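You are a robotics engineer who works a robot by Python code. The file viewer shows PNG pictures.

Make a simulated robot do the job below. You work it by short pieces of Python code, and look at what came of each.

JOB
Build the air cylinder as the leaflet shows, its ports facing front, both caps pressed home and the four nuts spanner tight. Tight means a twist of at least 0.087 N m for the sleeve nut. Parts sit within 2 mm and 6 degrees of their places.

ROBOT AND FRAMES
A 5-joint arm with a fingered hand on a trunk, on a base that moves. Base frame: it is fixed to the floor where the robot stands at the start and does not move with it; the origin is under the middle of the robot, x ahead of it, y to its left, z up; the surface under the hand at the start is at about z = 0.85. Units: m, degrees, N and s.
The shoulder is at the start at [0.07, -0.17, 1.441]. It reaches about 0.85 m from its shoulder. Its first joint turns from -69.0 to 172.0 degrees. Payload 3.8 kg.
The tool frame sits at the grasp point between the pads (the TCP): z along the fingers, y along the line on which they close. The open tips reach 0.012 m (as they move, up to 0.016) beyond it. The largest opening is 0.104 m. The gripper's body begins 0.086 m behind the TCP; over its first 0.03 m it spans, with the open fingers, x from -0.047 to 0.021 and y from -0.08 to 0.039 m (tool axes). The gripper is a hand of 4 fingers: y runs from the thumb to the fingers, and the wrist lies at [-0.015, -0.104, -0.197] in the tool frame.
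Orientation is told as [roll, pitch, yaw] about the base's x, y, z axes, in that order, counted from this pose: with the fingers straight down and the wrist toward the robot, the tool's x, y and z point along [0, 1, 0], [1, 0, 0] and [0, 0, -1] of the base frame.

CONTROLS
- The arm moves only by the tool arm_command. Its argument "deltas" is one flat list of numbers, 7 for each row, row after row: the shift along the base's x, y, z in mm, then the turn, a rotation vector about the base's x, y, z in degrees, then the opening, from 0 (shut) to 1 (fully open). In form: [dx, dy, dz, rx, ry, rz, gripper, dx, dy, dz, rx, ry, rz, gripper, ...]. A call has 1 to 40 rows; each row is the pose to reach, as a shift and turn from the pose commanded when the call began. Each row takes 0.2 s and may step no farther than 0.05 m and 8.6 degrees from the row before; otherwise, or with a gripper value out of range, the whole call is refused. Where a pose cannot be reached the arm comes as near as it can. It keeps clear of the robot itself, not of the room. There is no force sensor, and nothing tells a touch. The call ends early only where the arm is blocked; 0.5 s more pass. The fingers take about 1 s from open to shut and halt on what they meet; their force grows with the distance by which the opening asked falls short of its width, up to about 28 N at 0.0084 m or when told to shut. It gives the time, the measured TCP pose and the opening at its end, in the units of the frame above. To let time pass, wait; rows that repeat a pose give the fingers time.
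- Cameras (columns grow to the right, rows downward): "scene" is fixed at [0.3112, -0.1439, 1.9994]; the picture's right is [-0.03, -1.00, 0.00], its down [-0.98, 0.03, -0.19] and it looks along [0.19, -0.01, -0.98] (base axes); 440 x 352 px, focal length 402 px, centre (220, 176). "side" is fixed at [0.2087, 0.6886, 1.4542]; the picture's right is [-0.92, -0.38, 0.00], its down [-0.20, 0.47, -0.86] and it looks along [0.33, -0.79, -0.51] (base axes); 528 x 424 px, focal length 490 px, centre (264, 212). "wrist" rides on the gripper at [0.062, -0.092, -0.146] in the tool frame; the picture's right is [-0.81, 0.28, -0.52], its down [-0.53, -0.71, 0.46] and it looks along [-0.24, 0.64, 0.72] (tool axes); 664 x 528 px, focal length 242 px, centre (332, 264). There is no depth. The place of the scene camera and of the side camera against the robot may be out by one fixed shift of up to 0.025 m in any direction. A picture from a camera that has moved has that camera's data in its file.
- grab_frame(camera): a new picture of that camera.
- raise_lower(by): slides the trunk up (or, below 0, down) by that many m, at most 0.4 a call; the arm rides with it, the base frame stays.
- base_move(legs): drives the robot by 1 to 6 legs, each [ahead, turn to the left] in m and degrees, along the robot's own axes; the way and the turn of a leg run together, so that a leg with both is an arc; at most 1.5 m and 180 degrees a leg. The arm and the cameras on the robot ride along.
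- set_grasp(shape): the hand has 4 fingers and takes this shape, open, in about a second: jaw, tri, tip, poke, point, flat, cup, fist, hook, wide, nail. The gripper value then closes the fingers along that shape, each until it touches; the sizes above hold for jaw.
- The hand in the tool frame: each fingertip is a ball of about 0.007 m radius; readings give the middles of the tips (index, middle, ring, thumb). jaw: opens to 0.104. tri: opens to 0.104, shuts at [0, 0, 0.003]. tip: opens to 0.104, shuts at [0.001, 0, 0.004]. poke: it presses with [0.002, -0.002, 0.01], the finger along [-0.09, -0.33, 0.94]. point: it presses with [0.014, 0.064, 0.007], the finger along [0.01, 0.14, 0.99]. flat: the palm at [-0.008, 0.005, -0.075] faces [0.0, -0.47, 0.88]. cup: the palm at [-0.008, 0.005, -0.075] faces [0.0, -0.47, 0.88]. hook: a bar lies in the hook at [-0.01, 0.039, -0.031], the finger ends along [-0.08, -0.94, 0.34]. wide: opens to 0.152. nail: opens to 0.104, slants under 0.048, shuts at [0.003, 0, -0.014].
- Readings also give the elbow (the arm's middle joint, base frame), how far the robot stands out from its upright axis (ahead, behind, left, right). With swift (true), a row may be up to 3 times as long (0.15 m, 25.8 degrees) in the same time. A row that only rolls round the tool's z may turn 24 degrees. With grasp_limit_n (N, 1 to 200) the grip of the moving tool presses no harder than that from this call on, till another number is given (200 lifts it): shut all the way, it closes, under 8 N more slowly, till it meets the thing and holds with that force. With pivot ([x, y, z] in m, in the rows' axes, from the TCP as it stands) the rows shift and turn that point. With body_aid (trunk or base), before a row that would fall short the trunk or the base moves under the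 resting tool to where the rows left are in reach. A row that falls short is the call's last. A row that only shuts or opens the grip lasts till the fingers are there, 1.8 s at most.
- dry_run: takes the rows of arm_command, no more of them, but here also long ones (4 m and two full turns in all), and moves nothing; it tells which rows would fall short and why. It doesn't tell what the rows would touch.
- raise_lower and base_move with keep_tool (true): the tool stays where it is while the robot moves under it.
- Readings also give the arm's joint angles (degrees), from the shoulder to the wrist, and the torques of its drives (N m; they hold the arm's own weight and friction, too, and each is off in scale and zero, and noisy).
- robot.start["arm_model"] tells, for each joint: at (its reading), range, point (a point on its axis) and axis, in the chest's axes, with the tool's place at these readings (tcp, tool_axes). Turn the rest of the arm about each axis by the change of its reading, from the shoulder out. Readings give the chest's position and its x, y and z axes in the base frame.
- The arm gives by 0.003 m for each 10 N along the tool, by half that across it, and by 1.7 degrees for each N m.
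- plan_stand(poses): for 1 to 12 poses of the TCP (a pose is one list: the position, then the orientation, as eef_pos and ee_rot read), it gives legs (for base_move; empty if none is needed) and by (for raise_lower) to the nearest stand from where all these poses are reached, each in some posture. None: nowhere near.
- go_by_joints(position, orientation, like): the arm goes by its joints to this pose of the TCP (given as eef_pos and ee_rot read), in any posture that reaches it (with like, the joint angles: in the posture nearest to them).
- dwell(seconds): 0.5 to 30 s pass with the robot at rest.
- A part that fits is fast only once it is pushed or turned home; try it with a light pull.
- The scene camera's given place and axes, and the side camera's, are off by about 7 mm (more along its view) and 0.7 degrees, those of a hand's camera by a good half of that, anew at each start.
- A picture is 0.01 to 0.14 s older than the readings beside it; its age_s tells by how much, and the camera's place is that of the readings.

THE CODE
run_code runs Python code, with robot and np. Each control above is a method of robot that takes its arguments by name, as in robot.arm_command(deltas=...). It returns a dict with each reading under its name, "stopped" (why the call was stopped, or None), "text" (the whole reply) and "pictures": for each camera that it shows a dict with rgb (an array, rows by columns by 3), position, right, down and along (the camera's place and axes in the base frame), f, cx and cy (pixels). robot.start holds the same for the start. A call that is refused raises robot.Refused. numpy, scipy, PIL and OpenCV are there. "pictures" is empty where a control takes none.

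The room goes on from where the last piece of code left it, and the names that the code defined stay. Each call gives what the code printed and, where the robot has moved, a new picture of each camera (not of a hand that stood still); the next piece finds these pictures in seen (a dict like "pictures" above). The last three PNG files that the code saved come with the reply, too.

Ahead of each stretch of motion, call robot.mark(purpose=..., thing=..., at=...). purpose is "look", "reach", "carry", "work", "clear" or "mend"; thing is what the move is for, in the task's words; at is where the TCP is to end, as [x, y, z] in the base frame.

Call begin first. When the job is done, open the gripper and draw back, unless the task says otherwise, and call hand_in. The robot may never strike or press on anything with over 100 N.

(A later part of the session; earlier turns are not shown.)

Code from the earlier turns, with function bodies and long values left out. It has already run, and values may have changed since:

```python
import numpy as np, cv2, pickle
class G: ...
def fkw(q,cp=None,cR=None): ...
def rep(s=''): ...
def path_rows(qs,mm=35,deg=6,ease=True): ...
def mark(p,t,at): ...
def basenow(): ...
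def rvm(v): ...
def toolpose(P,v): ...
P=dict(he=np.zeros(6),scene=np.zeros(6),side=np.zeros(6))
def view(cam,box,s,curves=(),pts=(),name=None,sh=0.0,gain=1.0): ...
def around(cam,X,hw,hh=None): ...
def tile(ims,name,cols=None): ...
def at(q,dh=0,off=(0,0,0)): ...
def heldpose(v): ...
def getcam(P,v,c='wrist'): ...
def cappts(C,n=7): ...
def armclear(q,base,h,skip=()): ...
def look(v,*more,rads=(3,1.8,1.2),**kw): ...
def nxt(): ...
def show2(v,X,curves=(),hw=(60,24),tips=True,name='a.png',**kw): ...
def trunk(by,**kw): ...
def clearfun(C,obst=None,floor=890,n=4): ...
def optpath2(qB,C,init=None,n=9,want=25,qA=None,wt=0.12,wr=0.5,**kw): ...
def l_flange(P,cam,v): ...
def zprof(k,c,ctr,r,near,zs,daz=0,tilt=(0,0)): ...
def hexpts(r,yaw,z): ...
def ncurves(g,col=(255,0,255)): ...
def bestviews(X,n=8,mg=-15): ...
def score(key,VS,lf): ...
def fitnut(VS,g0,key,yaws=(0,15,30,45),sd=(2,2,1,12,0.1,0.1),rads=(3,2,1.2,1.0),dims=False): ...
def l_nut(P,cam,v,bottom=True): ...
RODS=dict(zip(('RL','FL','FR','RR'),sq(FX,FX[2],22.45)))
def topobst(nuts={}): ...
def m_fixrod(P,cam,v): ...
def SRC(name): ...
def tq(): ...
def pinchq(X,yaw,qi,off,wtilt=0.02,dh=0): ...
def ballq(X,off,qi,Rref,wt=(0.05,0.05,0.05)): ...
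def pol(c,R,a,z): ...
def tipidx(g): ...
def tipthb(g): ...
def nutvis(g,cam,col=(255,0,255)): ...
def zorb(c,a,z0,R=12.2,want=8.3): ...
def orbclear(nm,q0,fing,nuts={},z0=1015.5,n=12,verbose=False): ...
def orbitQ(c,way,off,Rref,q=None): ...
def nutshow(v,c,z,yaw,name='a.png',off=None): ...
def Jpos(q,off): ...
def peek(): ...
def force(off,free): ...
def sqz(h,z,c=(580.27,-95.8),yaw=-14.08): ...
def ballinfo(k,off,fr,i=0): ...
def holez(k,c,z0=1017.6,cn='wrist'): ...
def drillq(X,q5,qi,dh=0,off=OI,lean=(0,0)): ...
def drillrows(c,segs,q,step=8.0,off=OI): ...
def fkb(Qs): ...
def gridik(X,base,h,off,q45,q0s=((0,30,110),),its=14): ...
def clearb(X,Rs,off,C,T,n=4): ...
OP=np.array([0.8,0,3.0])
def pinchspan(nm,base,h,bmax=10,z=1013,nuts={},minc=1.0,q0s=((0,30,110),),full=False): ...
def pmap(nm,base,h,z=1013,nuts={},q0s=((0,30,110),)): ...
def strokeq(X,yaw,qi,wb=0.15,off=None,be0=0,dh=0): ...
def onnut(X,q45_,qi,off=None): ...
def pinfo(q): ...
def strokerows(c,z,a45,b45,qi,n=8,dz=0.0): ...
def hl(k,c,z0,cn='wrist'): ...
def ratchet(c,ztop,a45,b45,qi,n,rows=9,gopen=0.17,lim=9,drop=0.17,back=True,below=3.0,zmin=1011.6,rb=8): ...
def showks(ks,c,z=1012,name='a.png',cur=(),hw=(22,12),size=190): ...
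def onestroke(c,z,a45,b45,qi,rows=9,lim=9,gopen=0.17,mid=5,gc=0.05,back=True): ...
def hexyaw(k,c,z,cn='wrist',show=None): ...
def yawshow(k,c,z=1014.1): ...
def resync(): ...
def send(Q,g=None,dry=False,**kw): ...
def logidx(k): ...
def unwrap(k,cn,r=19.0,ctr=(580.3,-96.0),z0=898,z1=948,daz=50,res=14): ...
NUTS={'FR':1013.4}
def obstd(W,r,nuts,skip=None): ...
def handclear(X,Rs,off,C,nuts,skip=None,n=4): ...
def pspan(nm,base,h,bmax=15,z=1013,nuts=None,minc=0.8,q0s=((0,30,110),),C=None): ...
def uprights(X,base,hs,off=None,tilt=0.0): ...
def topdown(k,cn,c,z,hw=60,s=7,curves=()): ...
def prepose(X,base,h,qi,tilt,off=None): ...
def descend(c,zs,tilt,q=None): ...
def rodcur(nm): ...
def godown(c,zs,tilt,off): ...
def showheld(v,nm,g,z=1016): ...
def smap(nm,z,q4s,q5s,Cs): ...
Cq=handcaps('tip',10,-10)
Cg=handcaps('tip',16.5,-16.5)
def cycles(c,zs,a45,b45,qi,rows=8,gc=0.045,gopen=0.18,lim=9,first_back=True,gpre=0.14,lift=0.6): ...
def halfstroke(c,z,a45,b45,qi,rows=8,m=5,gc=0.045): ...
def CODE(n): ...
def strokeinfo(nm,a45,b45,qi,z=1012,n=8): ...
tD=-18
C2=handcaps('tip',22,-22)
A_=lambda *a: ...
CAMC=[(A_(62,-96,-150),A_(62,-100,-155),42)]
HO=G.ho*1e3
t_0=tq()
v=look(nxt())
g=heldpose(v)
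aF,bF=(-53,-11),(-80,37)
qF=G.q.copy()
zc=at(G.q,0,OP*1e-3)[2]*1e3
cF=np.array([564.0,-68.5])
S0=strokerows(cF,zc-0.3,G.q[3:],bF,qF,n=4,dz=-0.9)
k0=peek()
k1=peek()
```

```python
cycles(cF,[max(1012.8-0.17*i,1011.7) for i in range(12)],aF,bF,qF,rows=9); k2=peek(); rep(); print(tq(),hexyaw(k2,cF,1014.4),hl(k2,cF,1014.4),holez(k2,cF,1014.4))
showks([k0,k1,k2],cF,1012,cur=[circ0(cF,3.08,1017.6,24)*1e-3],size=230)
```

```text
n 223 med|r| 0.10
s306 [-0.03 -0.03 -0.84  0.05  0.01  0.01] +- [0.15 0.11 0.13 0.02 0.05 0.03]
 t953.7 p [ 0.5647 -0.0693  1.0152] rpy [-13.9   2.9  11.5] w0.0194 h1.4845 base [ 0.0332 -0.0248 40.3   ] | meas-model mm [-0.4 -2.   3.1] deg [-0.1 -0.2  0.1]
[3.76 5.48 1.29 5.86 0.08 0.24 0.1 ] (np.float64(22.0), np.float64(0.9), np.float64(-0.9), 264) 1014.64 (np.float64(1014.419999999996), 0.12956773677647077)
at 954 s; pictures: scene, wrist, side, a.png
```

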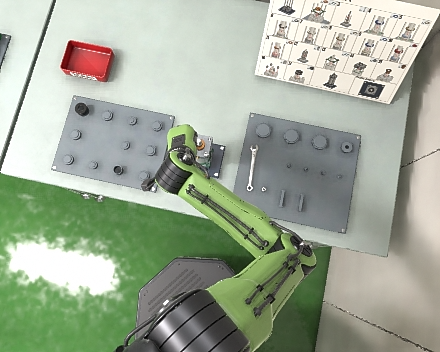

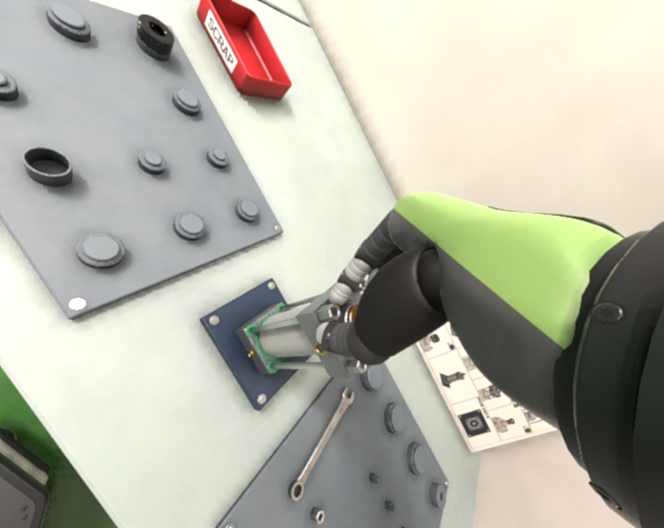

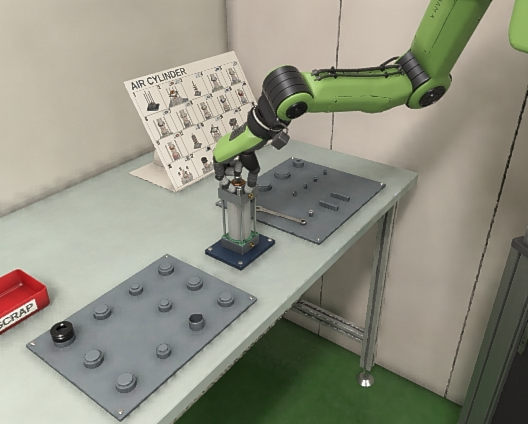

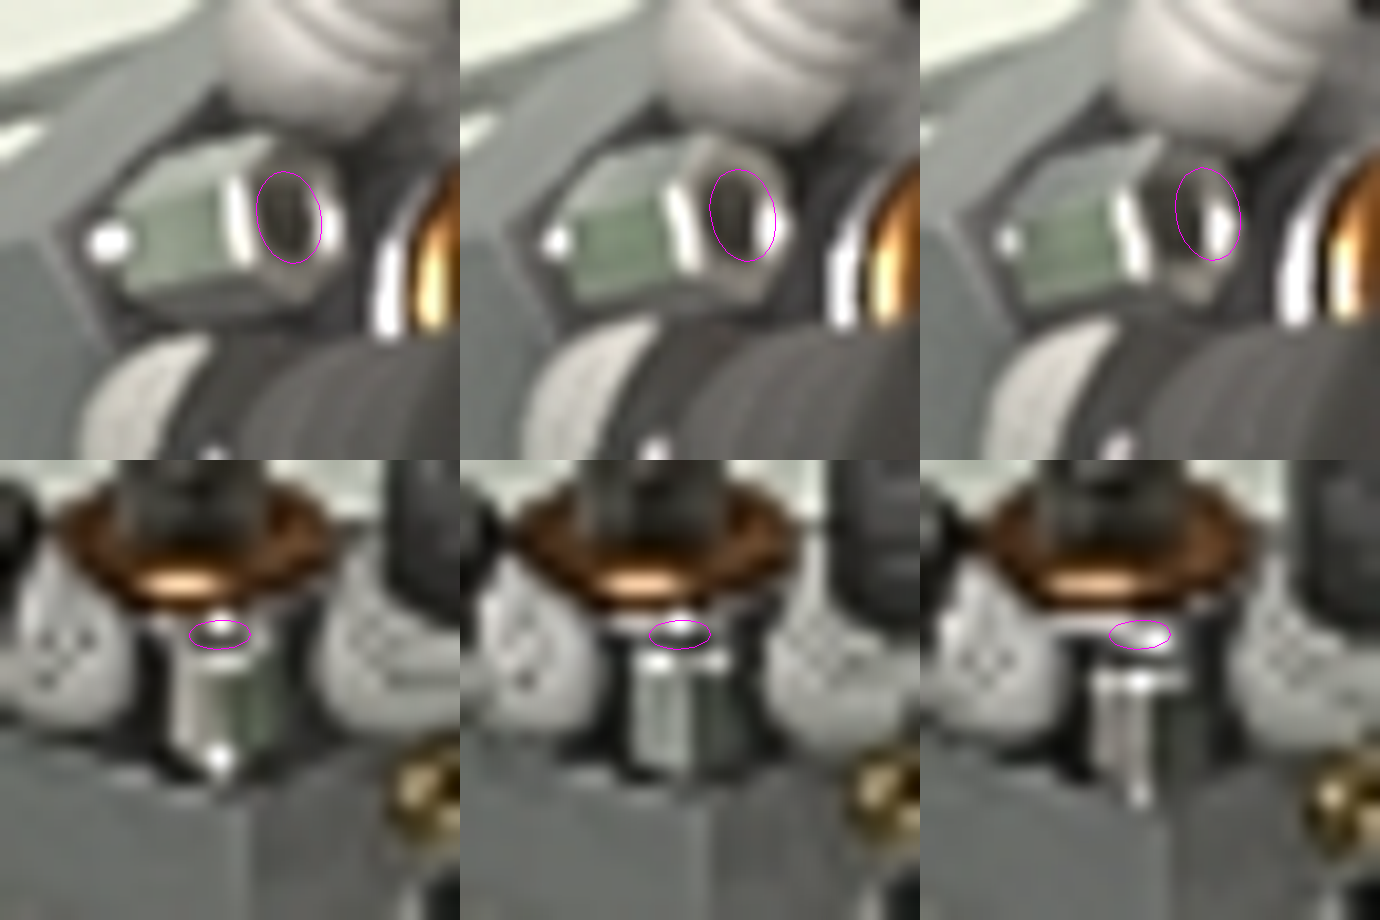

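```python
cycles(cF,[1011.9]*6,aF,bF,qF,rows=9); k3=peek(); rep(); print(tq(),hexyaw(k3,cF,1013.6),hl(k3,cF,1013.6),holez(k3,cF,1013.6))
showks([k1,k2,k3],cF,1012,cur=[circ0(cF,3.08,1013.5,24)*1e-3],size=230)
```

```text
n 223 med|r| 0.09
s307 [ 0.   -0.73 -0.66 -0.03 -0.07  0.  ] +- [0.15 0.11 0.13 0.02 0.05 0.03]
 t988.2 p [ 0.565  -0.068   1.0161] rpy [-13.7   3.   11.5] w0.0152 h1.4845 base [ 0.0333 -0.0248 40.3   ] | meas-model mm [-0.2 -0.7  3.8] deg [ 0.1 -0.1  0. ]
[4.19 5.83 1.02 5.71 0.05 0.28 0.02] (np.float64(-28.0), np.float64(0.3), np.float64(0.3), 275) 1014.06 (np.float64(1014.1799999999962), 0.1950394121636624)
at 988 s; pictures: scene, wrist, side, a.png
```

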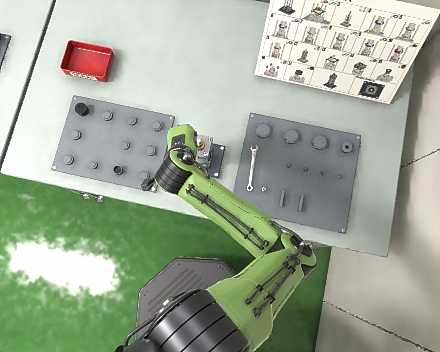

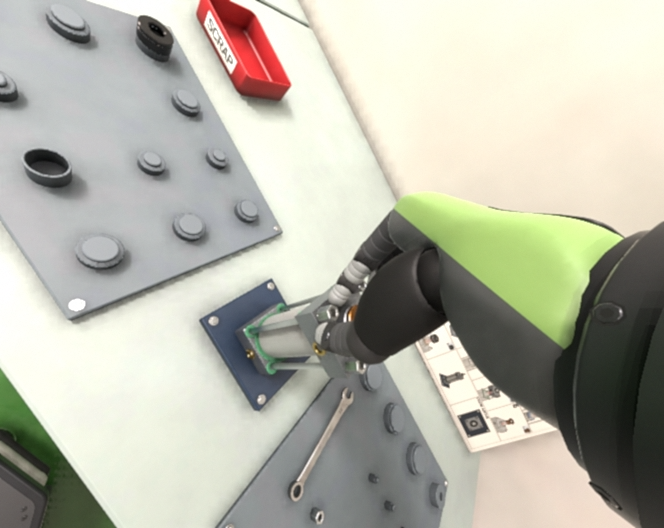

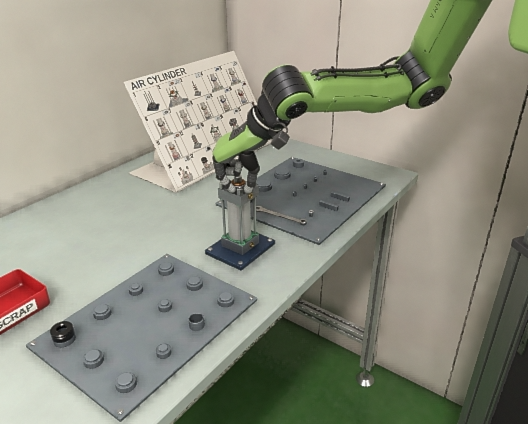

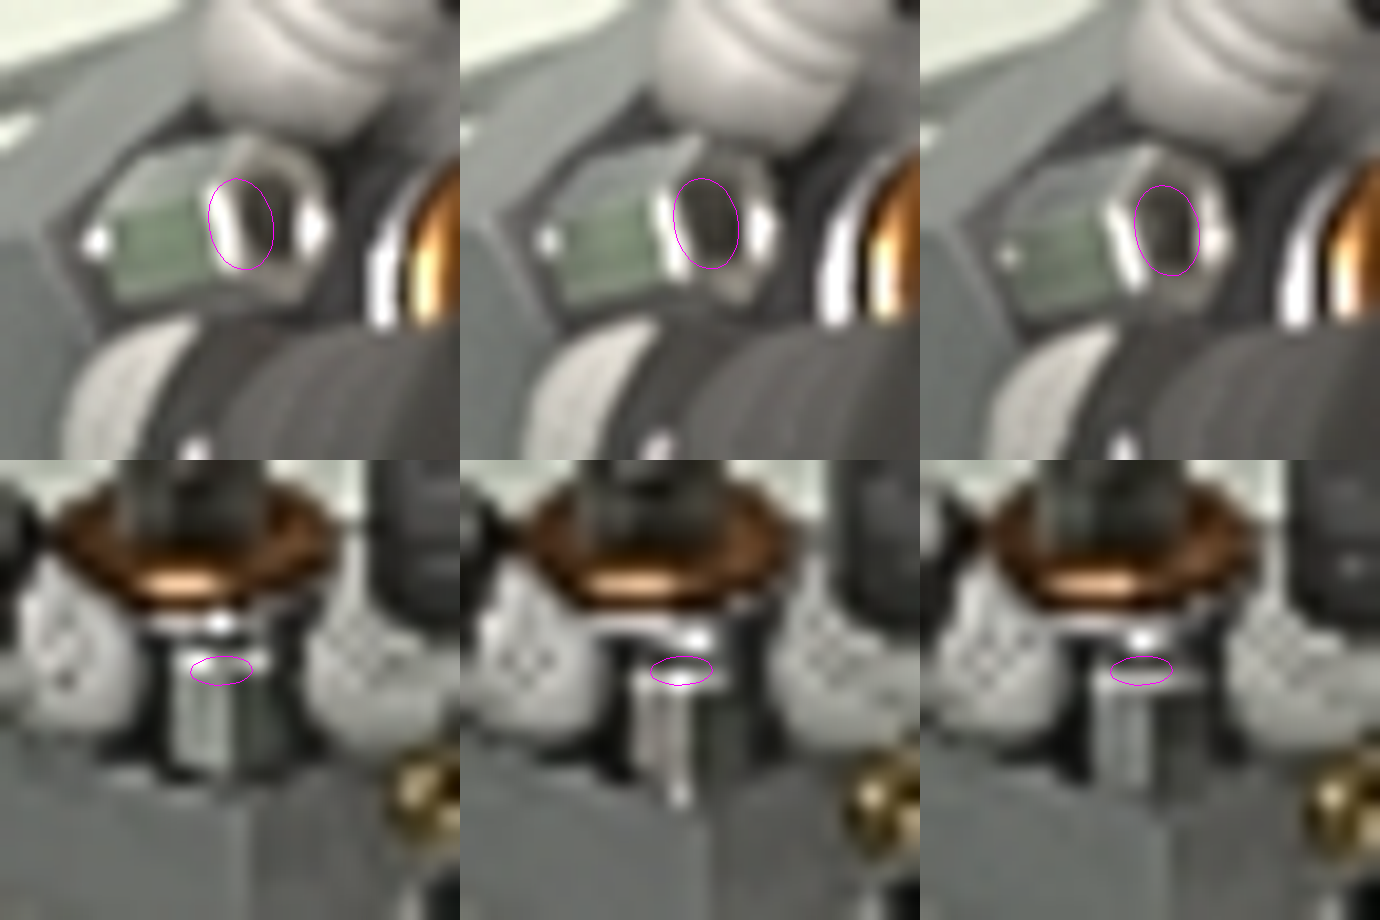

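```python
print(np.array(G.r['fingertips'])*1e3)
p,R=toolpose(P,k3); T=np.array(G.r['fingertips'])*1e3; Wt=p*1e3+T@R.T; print(Wt.round(1)); print('dist to axis',np.hypot(Wt[:,0]-580.3,Wt[:,1]+95.8).round(1),'to nut',np.hypot(Wt[:,0]-cF[0],Wt[:,1]-cF[1]).round(1))
X=np.r_[cF,1011.7]; Rm=(G.dR@fkw(G.q)[1])[None]
for C in (Cq,Cg):
    d=handclear(X,Rm,OP,C,NUTS,'FL')[0]; Xp,r=cappts(C,4); i=np.argsort(d)[:4]; print([(int(j//4),Xp[j].round().tolist(),round(d[j],1),(X+Rm[0]@(Xp[j]-OP)).round().tolist()) for j in i])
cam=getcam(P,k3,'wrist'); cs=getcam(P,k3,'side'); Xc=np.r_[cF,1015]*1e-3
tile([view(cam,around(cam,Xc,50),7,sh=0.6),view(cs,around(cs,Xc,25),14,sh=0.6)],'b.png',cols=2)
yawshow(k3,cF,1014.1)
```

```text
[[  0.6  15.2   4.4]
 [ -8.1  -3.6 -49. ]
 [-24.5  -6.6 -56.7]
 [ -0.3 -17.3   2.4]]
[[ 579.6  -66.3 1010.3]
 [ 563.   -65.4 1065.1]
 [ 563.4  -79.7 1076.7]
 [ 548.   -73.2 1014.1]]
dist to axis [29.5 35.  23.3 39.4] to nut [15.8  3.3 11.2 16.7]
[(7, [-27.0, 9.0, -32.0], np.float64(-0.5), [579.0, -84.0, 1051.0]), (0, [0.0, 10.0, 4.0], np.float64(1.0), [574.0, -68.0, 1010.0]), (7, [-26.0, 1.0, -31.0], np.float64(1.4), [571.0, -85.0, 1051.0]), (7, [-27.0, 17.0, -32.0], np.float64(1.8), [587.0, -83.0, 1052.0])]
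[(7, [-27.0, 9.0, -32.0], np.float64(-0.5), [579.0, -84.0, 1051.0]), (0, [0.0, 16.0, 4.0], np.float64(0.6), [580.0, -66.0, 1010.0]), (7, [-26.0, 1.0, -31.0], np.float64(1.4), [571.0, -85.0, 1051.0]), (7, [-27.0, 17.0, -32.0], np.float64(1.8), [587.0, -83.0, 1052.0])]
s307 hex (np.float64(-30.0), np.float64(-0.0), np.float64(0.6), 279)
at 988 s; pictures: b.png, a.png
```

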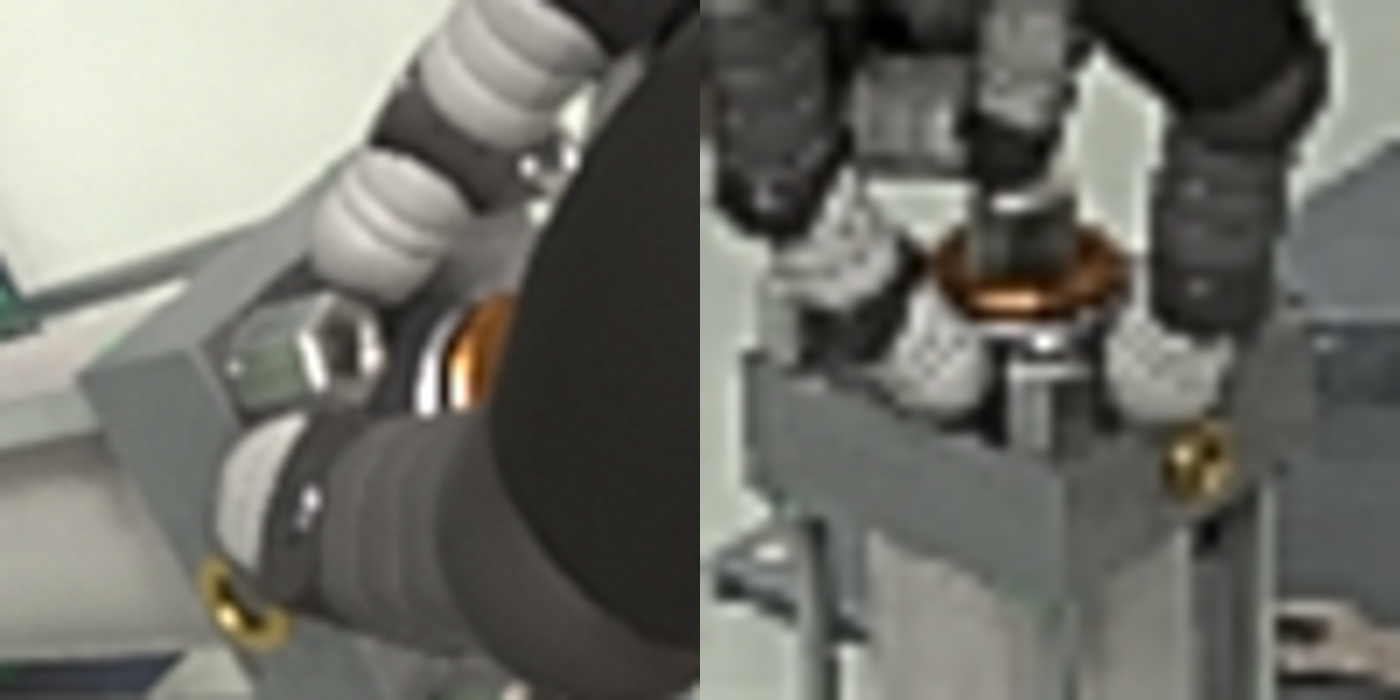

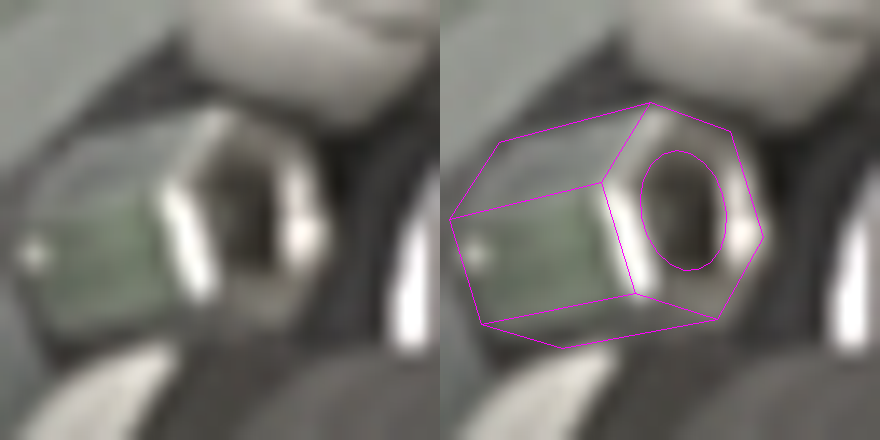

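```python
aF,bF=(-41,-13),(-79,35)
Sd=strokerows(cF,1012,aF,bF,qF,n=10)
print([pinfo(q).round().tolist() for q in Sd[::2]],[handclear(np.r_[cF,1011.8],(G.dR@fkw(q)[1])[None],OP,Cg,NUTS,'FL').min().round(1) for q in Sd])
cycles(cF,[1011.9]*3,aF,bF,qF,rows=10); k4=peek(); rep(); print(tq(),hexyaw(k4,cF,1013.6),hl(k4,cF,1013.6),holez(k4,cF,1013.6))
showks([k2,k3,k4],cF,1012,cur=[circ0(cF,3.08,1013.5,24)*1e-3],size=230)
```

```text
[[71.0, -4.0, -41.0], [62.0, -2.0, -36.0], [50.0, -1.0, -30.0], [38.0, -1.0, -23.0], [24.0, -2.0, -18.0], [14.0, -3.0, -15.0]] [np.float64(2.3), np.float64(3.1), np.float64(2.7), np.float64(2.5), np.float64(2.3), np.float64(2.3), np.float64(2.6), np.float64(2.4), np.float64(1.6), np.float64(1.0), np.float64(0.6)]
n 223 med|r| 0.10
s308 [-0.11 -1.5  -0.73 -0.01  0.02 -0.02] +- [0.15 0.12 0.14 0.03 0.05 0.03]
 t1007.3 p [ 0.5649 -0.0669  1.0141] rpy [-14.7   2.9  13.7] w0.0194 h1.4845 base [ 0.0333 -0.0248 40.3   ] | meas-model mm [-0.3  0.4  1.8] deg [-0.1 -0.1  0.1]
[4.59 6.35 1.4  6.13 0.06 0.17 0.  ] (np.float64(-26.0), np.float64(-0.0), np.float64(0.6), 259) 1013.49 (np.float64(1013.8599999999965), 0.45024687431645144)
at 1008 s; pictures: scene, wrist, side, a.png
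```

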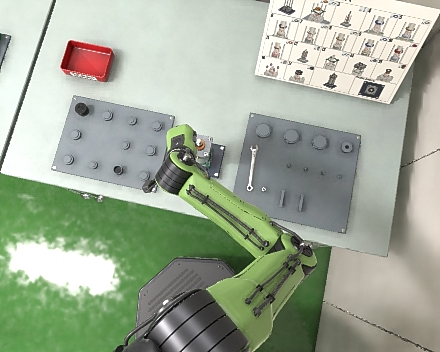

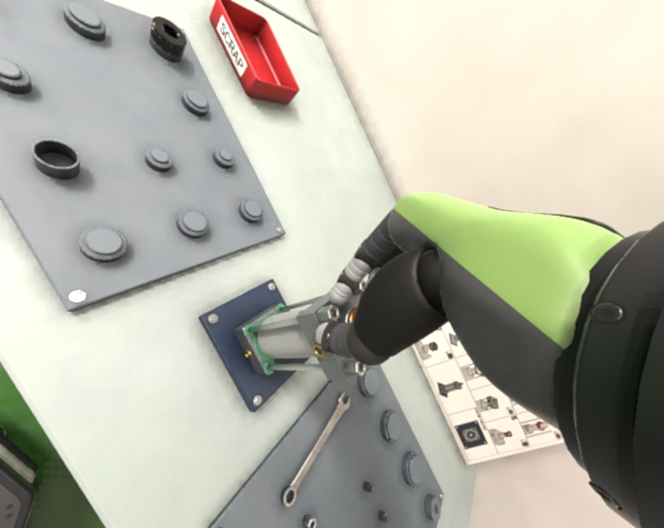

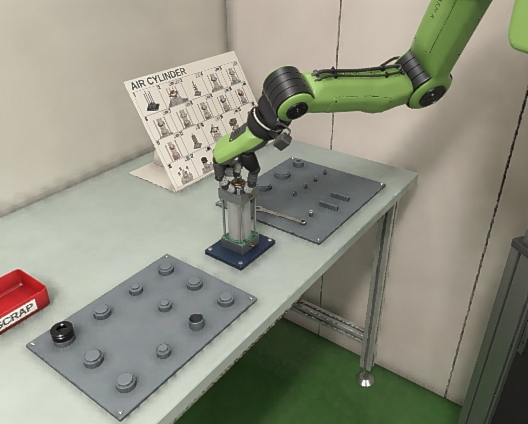

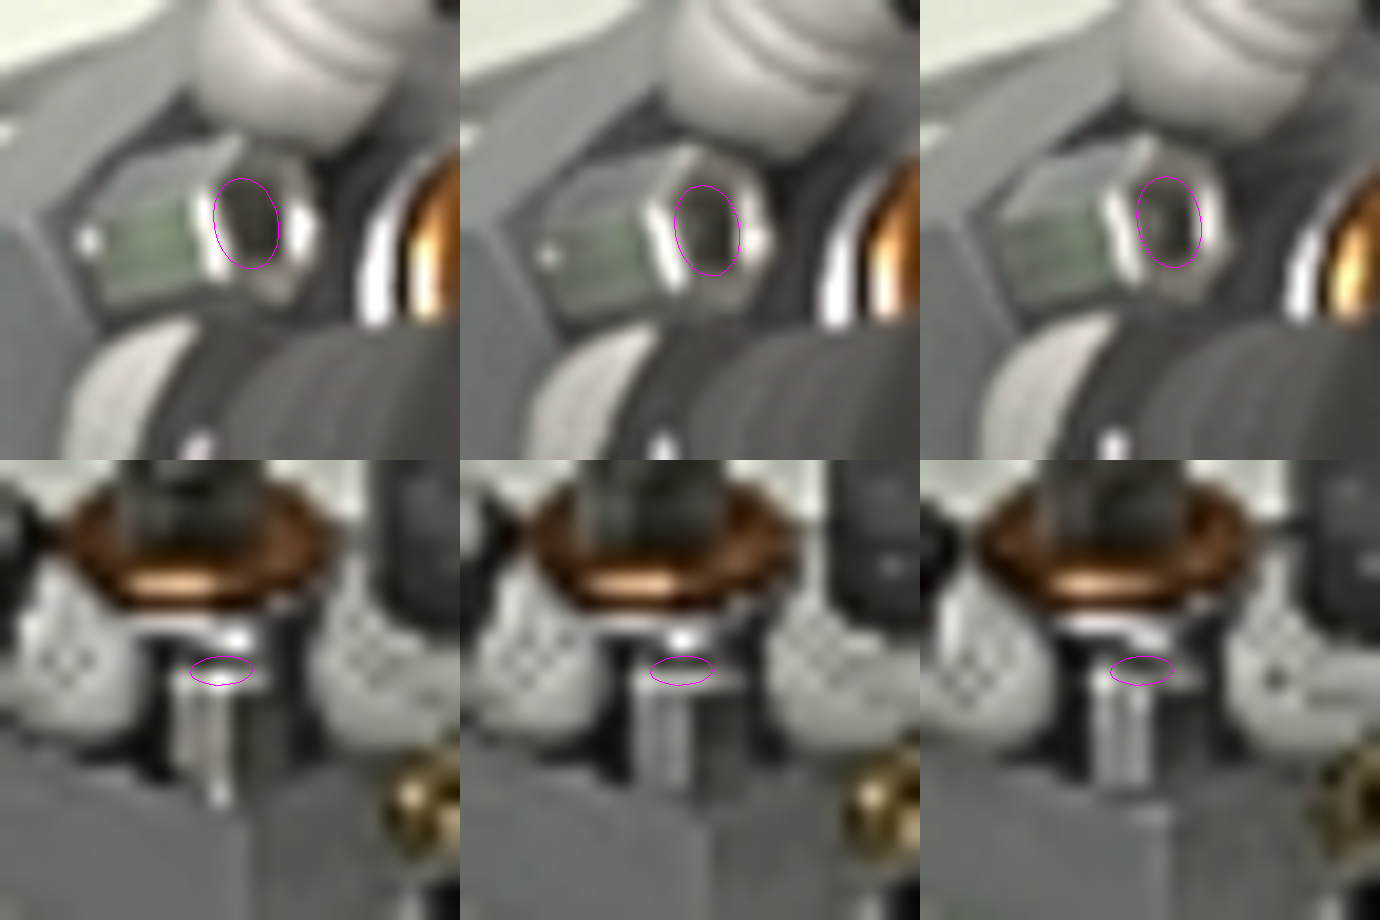

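```python
cycles(cF,[1011.9]*1,aF,bF,qF,rows=10); k5=peek(); rep(); print(tq(),hexyaw(k5,cF,1013.5),hl(k5,cF,1013.6),holez(k5,cF,1013.6))
showks([k3,k4,k5],cF,1012,cur=[circ0(cF,3.08,1013.5,24)*1e-3],size=230)
```

```text
n 224 med|r| 0.09
s309 [-0.11 -0.12  0.22 -0.01 -0.09 -0.02] +- [0.15 0.12 0.13 0.03 0.05 0.03]
 t1013.7 p [ 0.5656 -0.0686  1.0144] rpy [-14.4   3.   13.8] w0.0182 h1.4845 base [ 0.0332 -0.0248 40.2   ] | meas-model mm [ 0.4 -1.3  2.1] deg [0.2 0.1 0.1]
[ 4.25  6.27  0.99  5.87  0.04  0.17 -0.05] (np.float64(8.0), np.float64(0.3), np.float64(-0.0), 269) 1013.7 (np.float64(1014.1199999999963), 0.29956741565843564)
at 1014 s; pictures: scene, wrist, side, a.png
```

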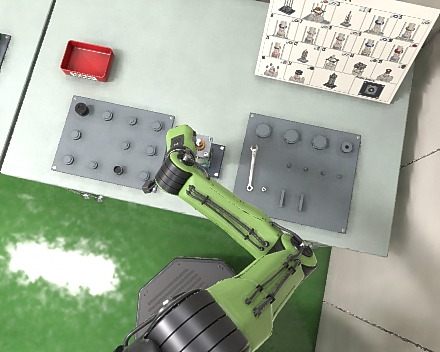

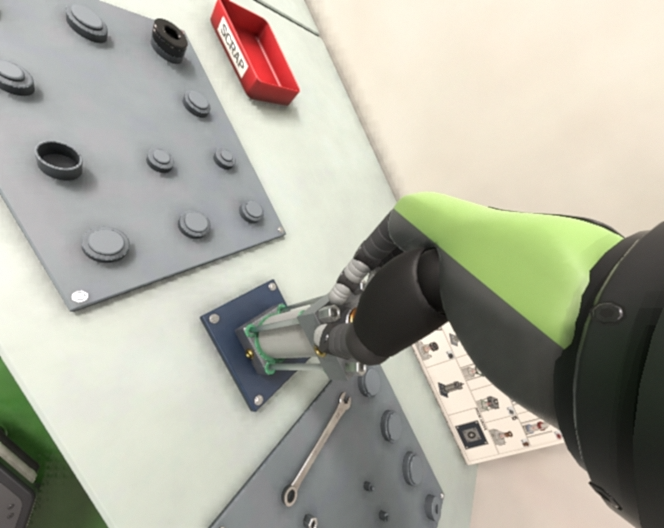

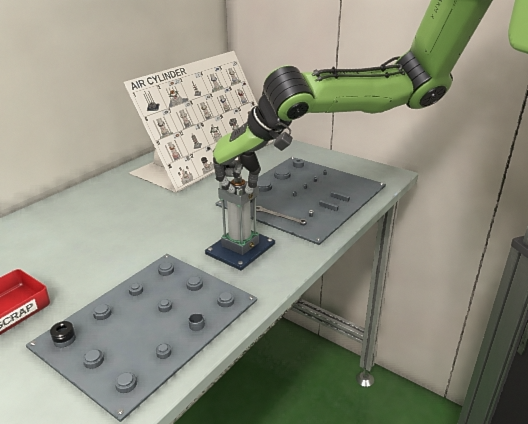

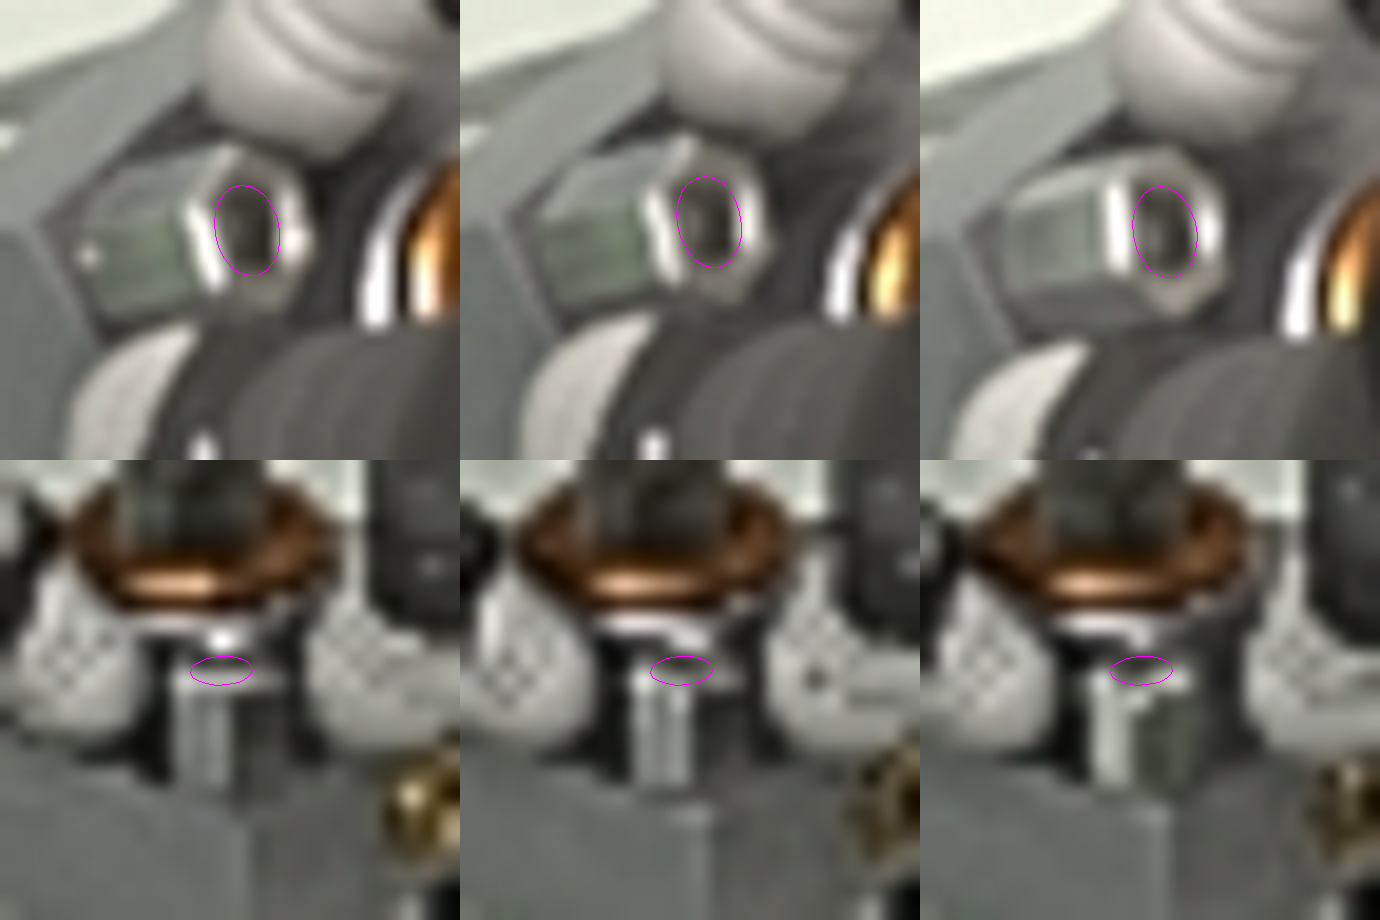

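```python
NUTS['FL']=1013.6; OBS=[tuple(o) for o in topobst(NUTS)]+[(580.3,-95.8,42,1002.5)]
smap('RR',1012,(-112.5,-100,-88,-76,-64,-52),range(-20,101,10),(Cq,Cg))
gB=P['nutB'].copy(); print(gB)
for t in (-10,-14,-18,-22):
    print(t,[(h,round(y),q.round().tolist()) for h,y,q in uprights(np.r_[gB[:2],867],basenow(),(1.38,1.40,1.42,1.44,1.4845),tilt=t)])
    print('   RR',[(h,round(y),q.round()) for h,y,q in uprights(np.r_[RODS['RR'],1016],basenow(),(1.4845,),tilt=t)])
```

```text
-112.5 20:[-27 -41 -44|-4 -2] 30:[-28 -32 -39|-3 -0] 40:[-32 -25 -35|-2 -2] 50:[-37 -19 -31|-1 -3] 60:[-42 -14 -27|-1 -5] 70:[-48 -10 -22|-1 -5] 80:[-54 -7 -16|-2 -6] 90:[-61 -5 -11|-3 -6] 100:[-68 -3 -5|-4 -6]
-100 -20:[33 -41 -36|-7 -5] -10:[25 -37 -36|-4 -3] 0:[16 -32 -35|-3 -1] 10:[9 -27 -34|-2 -1] 20:[2 -22 -31|-3 -2] 30:[-5 -17 -29|-3 -3] 40:[-12 -13 -25|-4 -3] 50:[-19 -10 -21|-4 -4] 60:[-26 -7 -17|-5 -5] 70:[-33 -4 -12|-5 -5] 80:[-40 -3 -7|-5 -5] 90:[-47 -2 -2|-5 -6] 100:[-55 -2 4|-5 -7]
-88 -20:[43 -31 -39|-6 -9] -10:[35 -27 -37|-2 -5] 0:[28 -22 -35|-1 -1] 10:[21 -17 -32|-1 1] 20:[14 -13 -29|0 3] 30:[7 -10 -26|1 4] 40:[0 -6 -22|1 4] 50:[-7 -4 -17|2 3] 60:[-14 -1 -12|2 2] 70:[-22 0 -7|1 -0] 80:[-29 1 -2|1 -2] 90:[-37 1 4|-0 -4] 100:[-44 -0 9|-1 -5]
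-76 -20:[51 -25 -42|-4 -7] -10:[45 -20 -39|-1 -4] 0:[38 -15 -36|-0 -1] 10:[31 -11 -33|0 1] 20:[25 -7 -29|1 3] 30:[18 -4 -25|2 4] 40:[11 -1 -20|2 3] 50:[3 1 -15|2 2] 60:[-4 3 -10|2 1] 70:[-11 4 -4|1 1] 80:[-19 4 1|1 1] 90:[-27 3 7|1 -1] 100:[-34 2 13|1 -3]
-64 -20:[60 -21 -45|-6 -6] -10:[53 -16 -42|-3 -3] 0:[47 -11 -38|0 -1] 10:[41 -7 -34|1 1] 20:[34 -3 -29|2 3] 30:[28 0 -25|2 3] 40:[21 3 -20|2 2] 50:[14 5 -14|1 1] 60:[6 6 -8|1 0] 70:[-1 7 -3|1 0] 80:[-9 6 3|1 0] 90:[-17 5 9|1 0] 100:[-24 3 15|1 -0]
-52 -20:[68 -18 -47|-7 -7] -10:[62 -13 -43|-4 -3] 0:[57 -8 -39|-0 0] 10:[51 -4 -35|2 1] 20:[44 -0 -30|2 3] 30:[38 3 -25|2 4] 40:[31 5 -20|1 2] 50:[23 7 -14|1 1] 60:[16 8 -8|1 -0] 70:[8 9 -2|0 -1] 80:[1 8 4|0 -0] 90:[-7 7 11|1 -0] 100:[-15 5 17|1 0]
[ 478.8384 -271.4711  870.0631   25.2133   -0.0555    0.0608]
-10 [(1.38, -24, [-50.0, 56.0, 116.0, -72.0, 103.0]), (1.4, -32, [-43.0, 49.0, 111.0, -76.0, 101.0]), (1.42, -41, [-37.0, 43.0, 106.0, -80.0, 101.0]), (1.42, 70, [-58.0, 63.0, 87.0, 14.0, 33.0]), (1.44, -50, [-32.0, 39.0, 100.0, -83.0, 104.0]), (1.4845, 41, [-45.0, 45.0, 82.0, -2.0, 38.0]), (1.4845, -66, [-22.0, 33.0, 86.0, -85.0, 110.0])]
   RR [(1.4845, -16, array([-11.,  38., 109., -87.,  64.]))]
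-14 [(1.38, -23, [-46.0, 53.0, 115.0, -76.0, 97.0]), (1.4, -32, [-40.0, 47.0, 110.0, -81.0, 95.0]), (1.42, -41, [-34.0, 42.0, 105.0, -84.0, 97.0]), (1.42, 76, [-58.0, 63.0, 87.0, 16.0, 25.0]), (1.44, -50, [-29.0, 38.0, 99.0, -87.0, 99.0]), (1.4845, 49, [-45.0, 45.0, 82.0, 0.0, 29.0]), (1.4845, -65, [-20.0, 32.0, 84.0, -87.0, 105.0])]
   RR [(1.4845, -5, array([-13.,  39., 110., -83.,  54.]))]
-18 [(1.38, -25, [-42.0, 50.0, 114.0, -83.0, 91.0]), (1.4, -35, [-36.0, 44.0, 109.0, -87.0, 91.0]), (1.42, -44, [-30.0, 40.0, 103.0, -90.0, 93.0]), (1.42, 83, [-58.0, 62.0, 86.0, 18.0, 17.0]), (1.44, -51, [-26.0, 37.0, 96.0, -91.0, 96.0]), (1.4845, 56, [-45.0, 44.0, 81.0, 3.0, 21.0]), (1.4845, -65, [-17.0, 32.0, 81.0, -90.0, 101.0])]
   RR [(1.4845, 7, array([-15.,  40., 111., -77.,  45.]))]
-22 [(1.38, -30, [-36.0, 46.0, 112.0, -90.0, 86.0]), (1.4, -39, [-31.0, 42.0, 106.0, -93.0, 88.0]), (1.42, -47, [-26.0, 38.0, 100.0, -95.0, 90.0]), (1.42, 88, [-58.0, 61.0, 85.0, 21.0, 10.0]), (1.44, -54, [-22.0, 36.0, 93.0, -95.0, 93.0]), (1.4845, 63, [-45.0, 44.0, 80.0, 7.0, 12.0]), (1.4845, -65, [-14.0, 31.0, 78.0, -93.0, 98.0])]
   RR [(1.4845, 18, array([-18.,  42., 112., -71.,  36.]))]
at 1014 s; pictures: none, as the robot has not moved
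```

```python
aR,bR=(-61,20),(-80,79); qR=np.array([-13,39,110,-83,54.]); strokeinfo('RR',aR,bR,qR,n=8)
tB=-14.5; bb=basenow(); hB=1.40
qpick=prepose(np.r_[gB[:2],867],bb,hB,np.array([-40,47,110,-81,95.]),tB)[0]
for z in (867,880,895,905): print(z,prepose(np.r_[gB[:2],z],bb,hB,qpick,tB))
qpre=prepose(np.r_[gB[:2],897],bb,hB,qpick,tB)[0]
print('hand',at(qpre)*1e3,armclear(qpre,bb,1.4845),armclear(qpre,bb,hB),armclear(qpick,bb,hB))
q1=onnut(np.r_[cF[0]-2,cF[1]+3,1030],G.q[3:],G.q)
W=optpath2(qpre,C2+CAMC,want=25,n=8,qA=q1,floor=890,obst=OBS); Qr=path_rows([q1]+W); cf=clearfun(C2,OBS,floor=880)
for q in Qr: print(q.round(),(at(q)*1e3).round(),pinfo(q).round(),round(cf(q).min()),armclear(q,basenow(),G.h))
```

```text
[-22.  43. 112. -61.  20.] [ 37.  -2. -30.] [np.float64(3.8), np.float64(4.4), np.float64(1.3), np.float64(2.2)] 0 60
[-22.  43. 112. -62.  25.] [ 33.  -1. -27.] [np.float64(3.9), np.float64(5.0), np.float64(1.4), np.float64(2.9)] 5 60
[-21.  43. 112. -65.  33.] [ 25.   1. -23.] [np.float64(4.1), np.float64(4.8), np.float64(1.6), np.float64(2.4)] 14 61
[-20.  43. 112. -68.  41.] [ 17.   2. -19.] [np.float64(3.8), np.float64(3.8), np.float64(1.3), np.float64(1.4)] 23 62
[-19.  42. 112. -70.  50.] [  8.   3. -15.] [np.float64(3.6), np.float64(3.3), np.float64(1.1), np.float64(0.8)] 32 63
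[-18.  42. 111. -73.  58.] [  0.   3. -10.] [np.float64(3.5), np.float64(3.1), np.float64(1.0), np.float64(0.6)] 41 63
[-18.  42. 111. -76.  66.] [-8.  3. -6.] [np.float64(3.4), np.float64(3.0), np.float64(0.9), np.float64(0.5)] 51 63
[-17.  41. 111. -79.  74.] [-17.   3.  -2.] [np.float64(3.4), np.float64(1.7), np.float64(0.9), np.float64(0.5)] 60 63
[-17.  41. 111. -80.  79.] [-22.   3.   0.] [np.float64(2.7), np.float64(0.4), np.float64(0.9), np.float64(-0.4)] 65 63
867 (array([-39.4456,  46.3889, 110.2139, -81.2344,  94.8265]), np.float64(2.75610660212547e-26), np.float64(-32.42101757218909))
880 (array([-43.6041,  50.4236, 113.5187, -78.4701,  95.0326]), np.float64(1.790495551677783e-25), np.float64(-26.51049858897189))
895 (array([-48.7264,  56.0417, 116.9254, -75.4757,  97.0841]), np.float64(2.750467335739187e-26), np.float64(-20.4975258867329))
905 (array([-52.3691,  60.4672, 118.9862, -73.8452,  99.8352]), np.float64(8.149875491331523e-27), np.float64(-17.214689799180483))
hand [ 478.8305 -271.4931  984.6047] (124, 'cam', 'cage') (105, 'cam', 'tubeF') (72, 'cam', 'tubeF')
[-14.  33. 118. -79.  35.] [ 563.  -66. 1028.] [ 15.  -1. -15.] 12 (88, 'wrist', 'cage')
[-18.  36. 125. -80.  38.] [ 547.  -64. 1051.] [ 17.   1. -14.] 27 (115, 'wrist', 'cage')
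[-24.  39. 132. -82.  47.] [ 517.  -72. 1066.] [ 14.   2. -11.] 41 (141, 'wrist', 'cage')
[-30.  44. 137. -85.  56.] [ 492.  -93. 1077.] [ 11.   1. -11.] 58 (163, 'wrist', 'cage')
[-36.  50. 140. -87.  66.] [ 475. -122. 1079.] [  7.   0. -12.] 74 (175, 'wrist', 'cage')
[-42.  55. 139. -88.  76.] [ 465. -153. 1071.] [  1.  -1. -13.] 81 (175, 'wrist', 'cage')
[-45.  57. 136. -87.  84.] [ 465. -183. 1054.] [ -5.  -1. -14.] 89 (165, 'wrist', 'cage')
[-48.  58. 131. -84.  89.] [ 468. -211. 1033.] [-10.  -1. -15.] 96 (154, 'wrist', 'cage')
[-49.  58. 125. -80.  93.] [ 473. -238. 1012.] [-14.  -1. -15.] 108 (144, 'wrist', 'cage')
[-49.  57. 120. -77.  96.] [ 477. -261.  993.] [-18.  -0. -15.] 103 (129, 'cam', 'cage')
[-49.  57. 117. -75.  98.] [ 479. -271.  985.] [-20.   0. -15.] 94 (124, 'cam', 'cage')
at 1014 s; pictures: none, as the robot has not moved
```

```python
mark('reach','nut (rear right)',np.r_[gB[:2],870]*1e-3)
send(Qr,[0.2]*2+list(np.linspace(0.2,0.3,len(Qr)-2)),grasp_limit_n=200); trunk(hB-G.hc); rep(); print(basenow())
v=look(nxt(),rads=(5,3,1.8,1.2)); print(at(G.q,0,OP*1e-3)*1e3,pinfo(G.q))
g=fitnut([(v,'wrist')],gB,'nutB',yaws=(0,),sd=(2,2,0.3,8,0.1,0.1)); print(hexyaw(v,g[:2],870.4))
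show2(v,g,ncurves(g),hw=(45,20))
```

```text
t1018.5 p [ 0.4792 -0.2716  0.8988] rpy [-14.8   0.1 -19.7] w0.0278 h1.4000 base [ 0.0333 -0.0248 40.3   ] | meas-model mm [-0.6 -1.3  1.2] deg [-0.3  0.2  0.1]
[ 0.0319 -0.0274 40.0648]
n 147 med|r| 0.17
s310 [ 0.37 -0.95  0.6   0.   -0.01  0.06] +- [0.06 0.06 0.16 0.04 0.05 0.02]
corr mm [-0.29 -1.44  1.95] deg [-0.23  0.23  0.16]
[ 479.5344 -271.6851  896.4536] [-19.6361  -0.1567 -14.745 ]
nutB [ 479.23 -271.76  870.04   26.81   -0.07    0.05] score 0.62 +- [0.15 0.26 0.29 2.96 0.1  0.1 ]
(np.float64(24.0), np.float64(-0.3), np.float64(0.6), 333)
at 1018 s; pictures: scene, wrist, side, a.png
```

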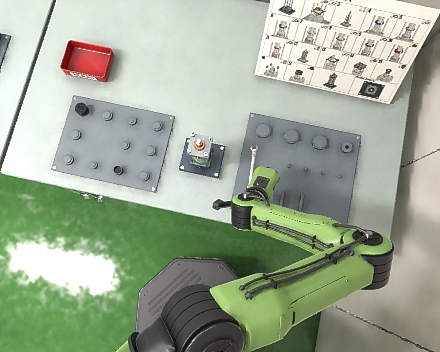

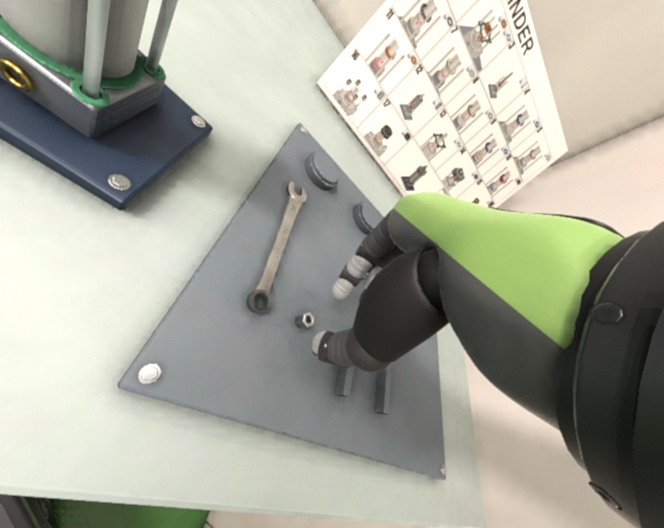

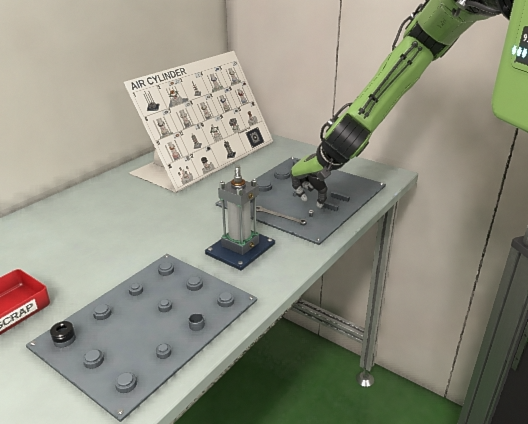

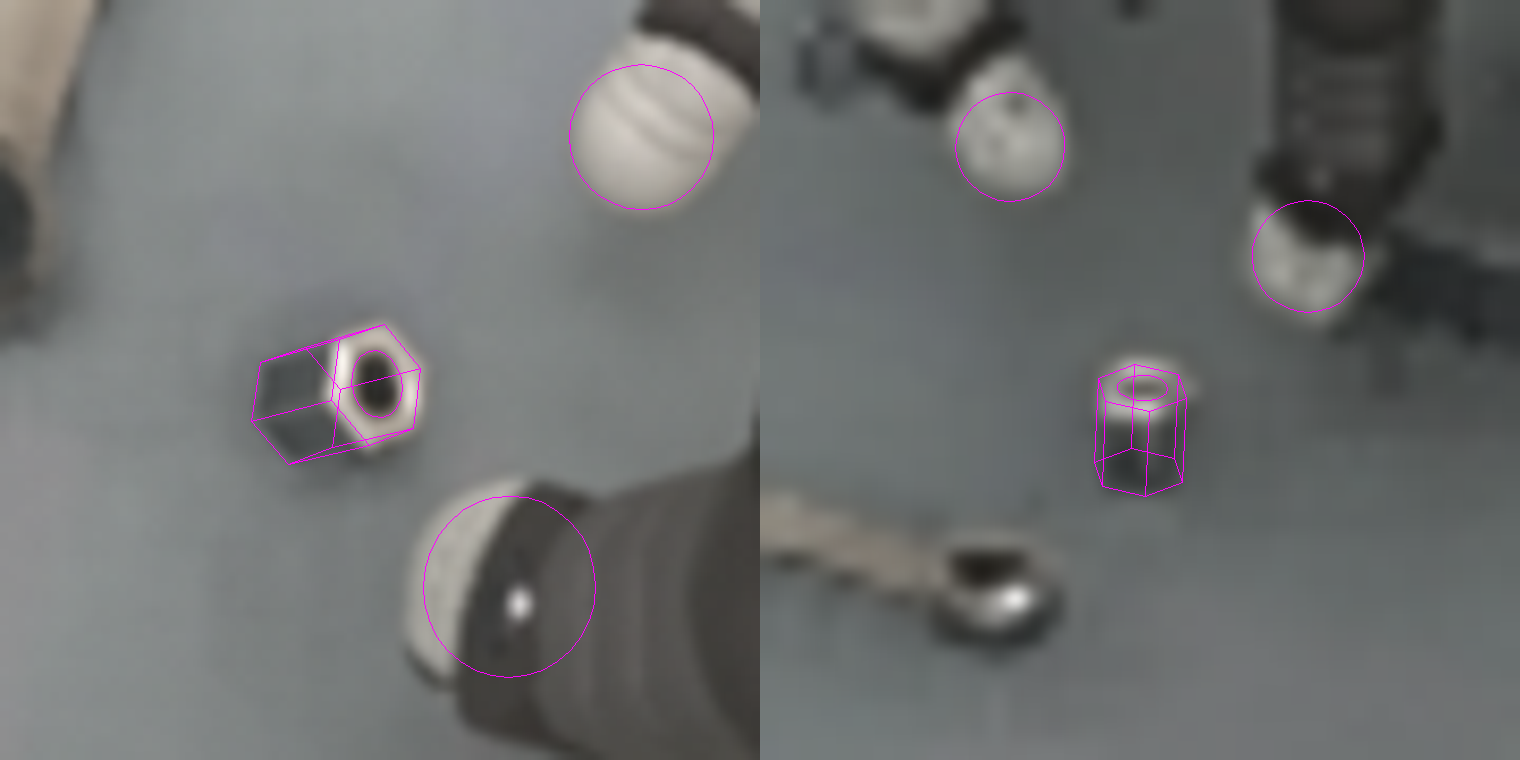

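```python
cN=g[:2].copy()
Qd=descend(cN,(892,884,877,871,867.0),tB); print(pinfo(Qd[-1]))
send(Qd,[0.29,0.27,0.25,0.24,0.24]); v=look(nxt()); print(at(G.q,0,OP*1e-3)*1e3,tq())
g=fitnut([(v,'wrist')],np.r_[cN,870.2,25,0,0],'nutB',yaws=(0,),sd=(2,2,0.3,5,0.1,0.1)); show2(v,g,ncurves(g),hw=(45,20))
```

```text
[-32.4876  -0.     -14.5   ]
n 128 med|r| 0.10
s311 [ 0.65 -1.04  0.27 -0.04  0.12  0.48] +- [0.06 0.05 0.14 0.04 0.04 0.02]
corr mm [-0.72 -0.15  2.41] deg [0.09 0.23 0.59]
[ 478.7961 -270.4288  867.4603] [-2.39  6.46  1.03  3.13  0.09 -0.24  0.01]
nutB [ 479.01 -271.39  870.18   26.3    -0.02   -0.  ] score 0.50 +- [0.11 0.33 0.29 3.37 0.1  0.1 ]
at 1020 s; pictures: scene, wrist, side, a.png
```

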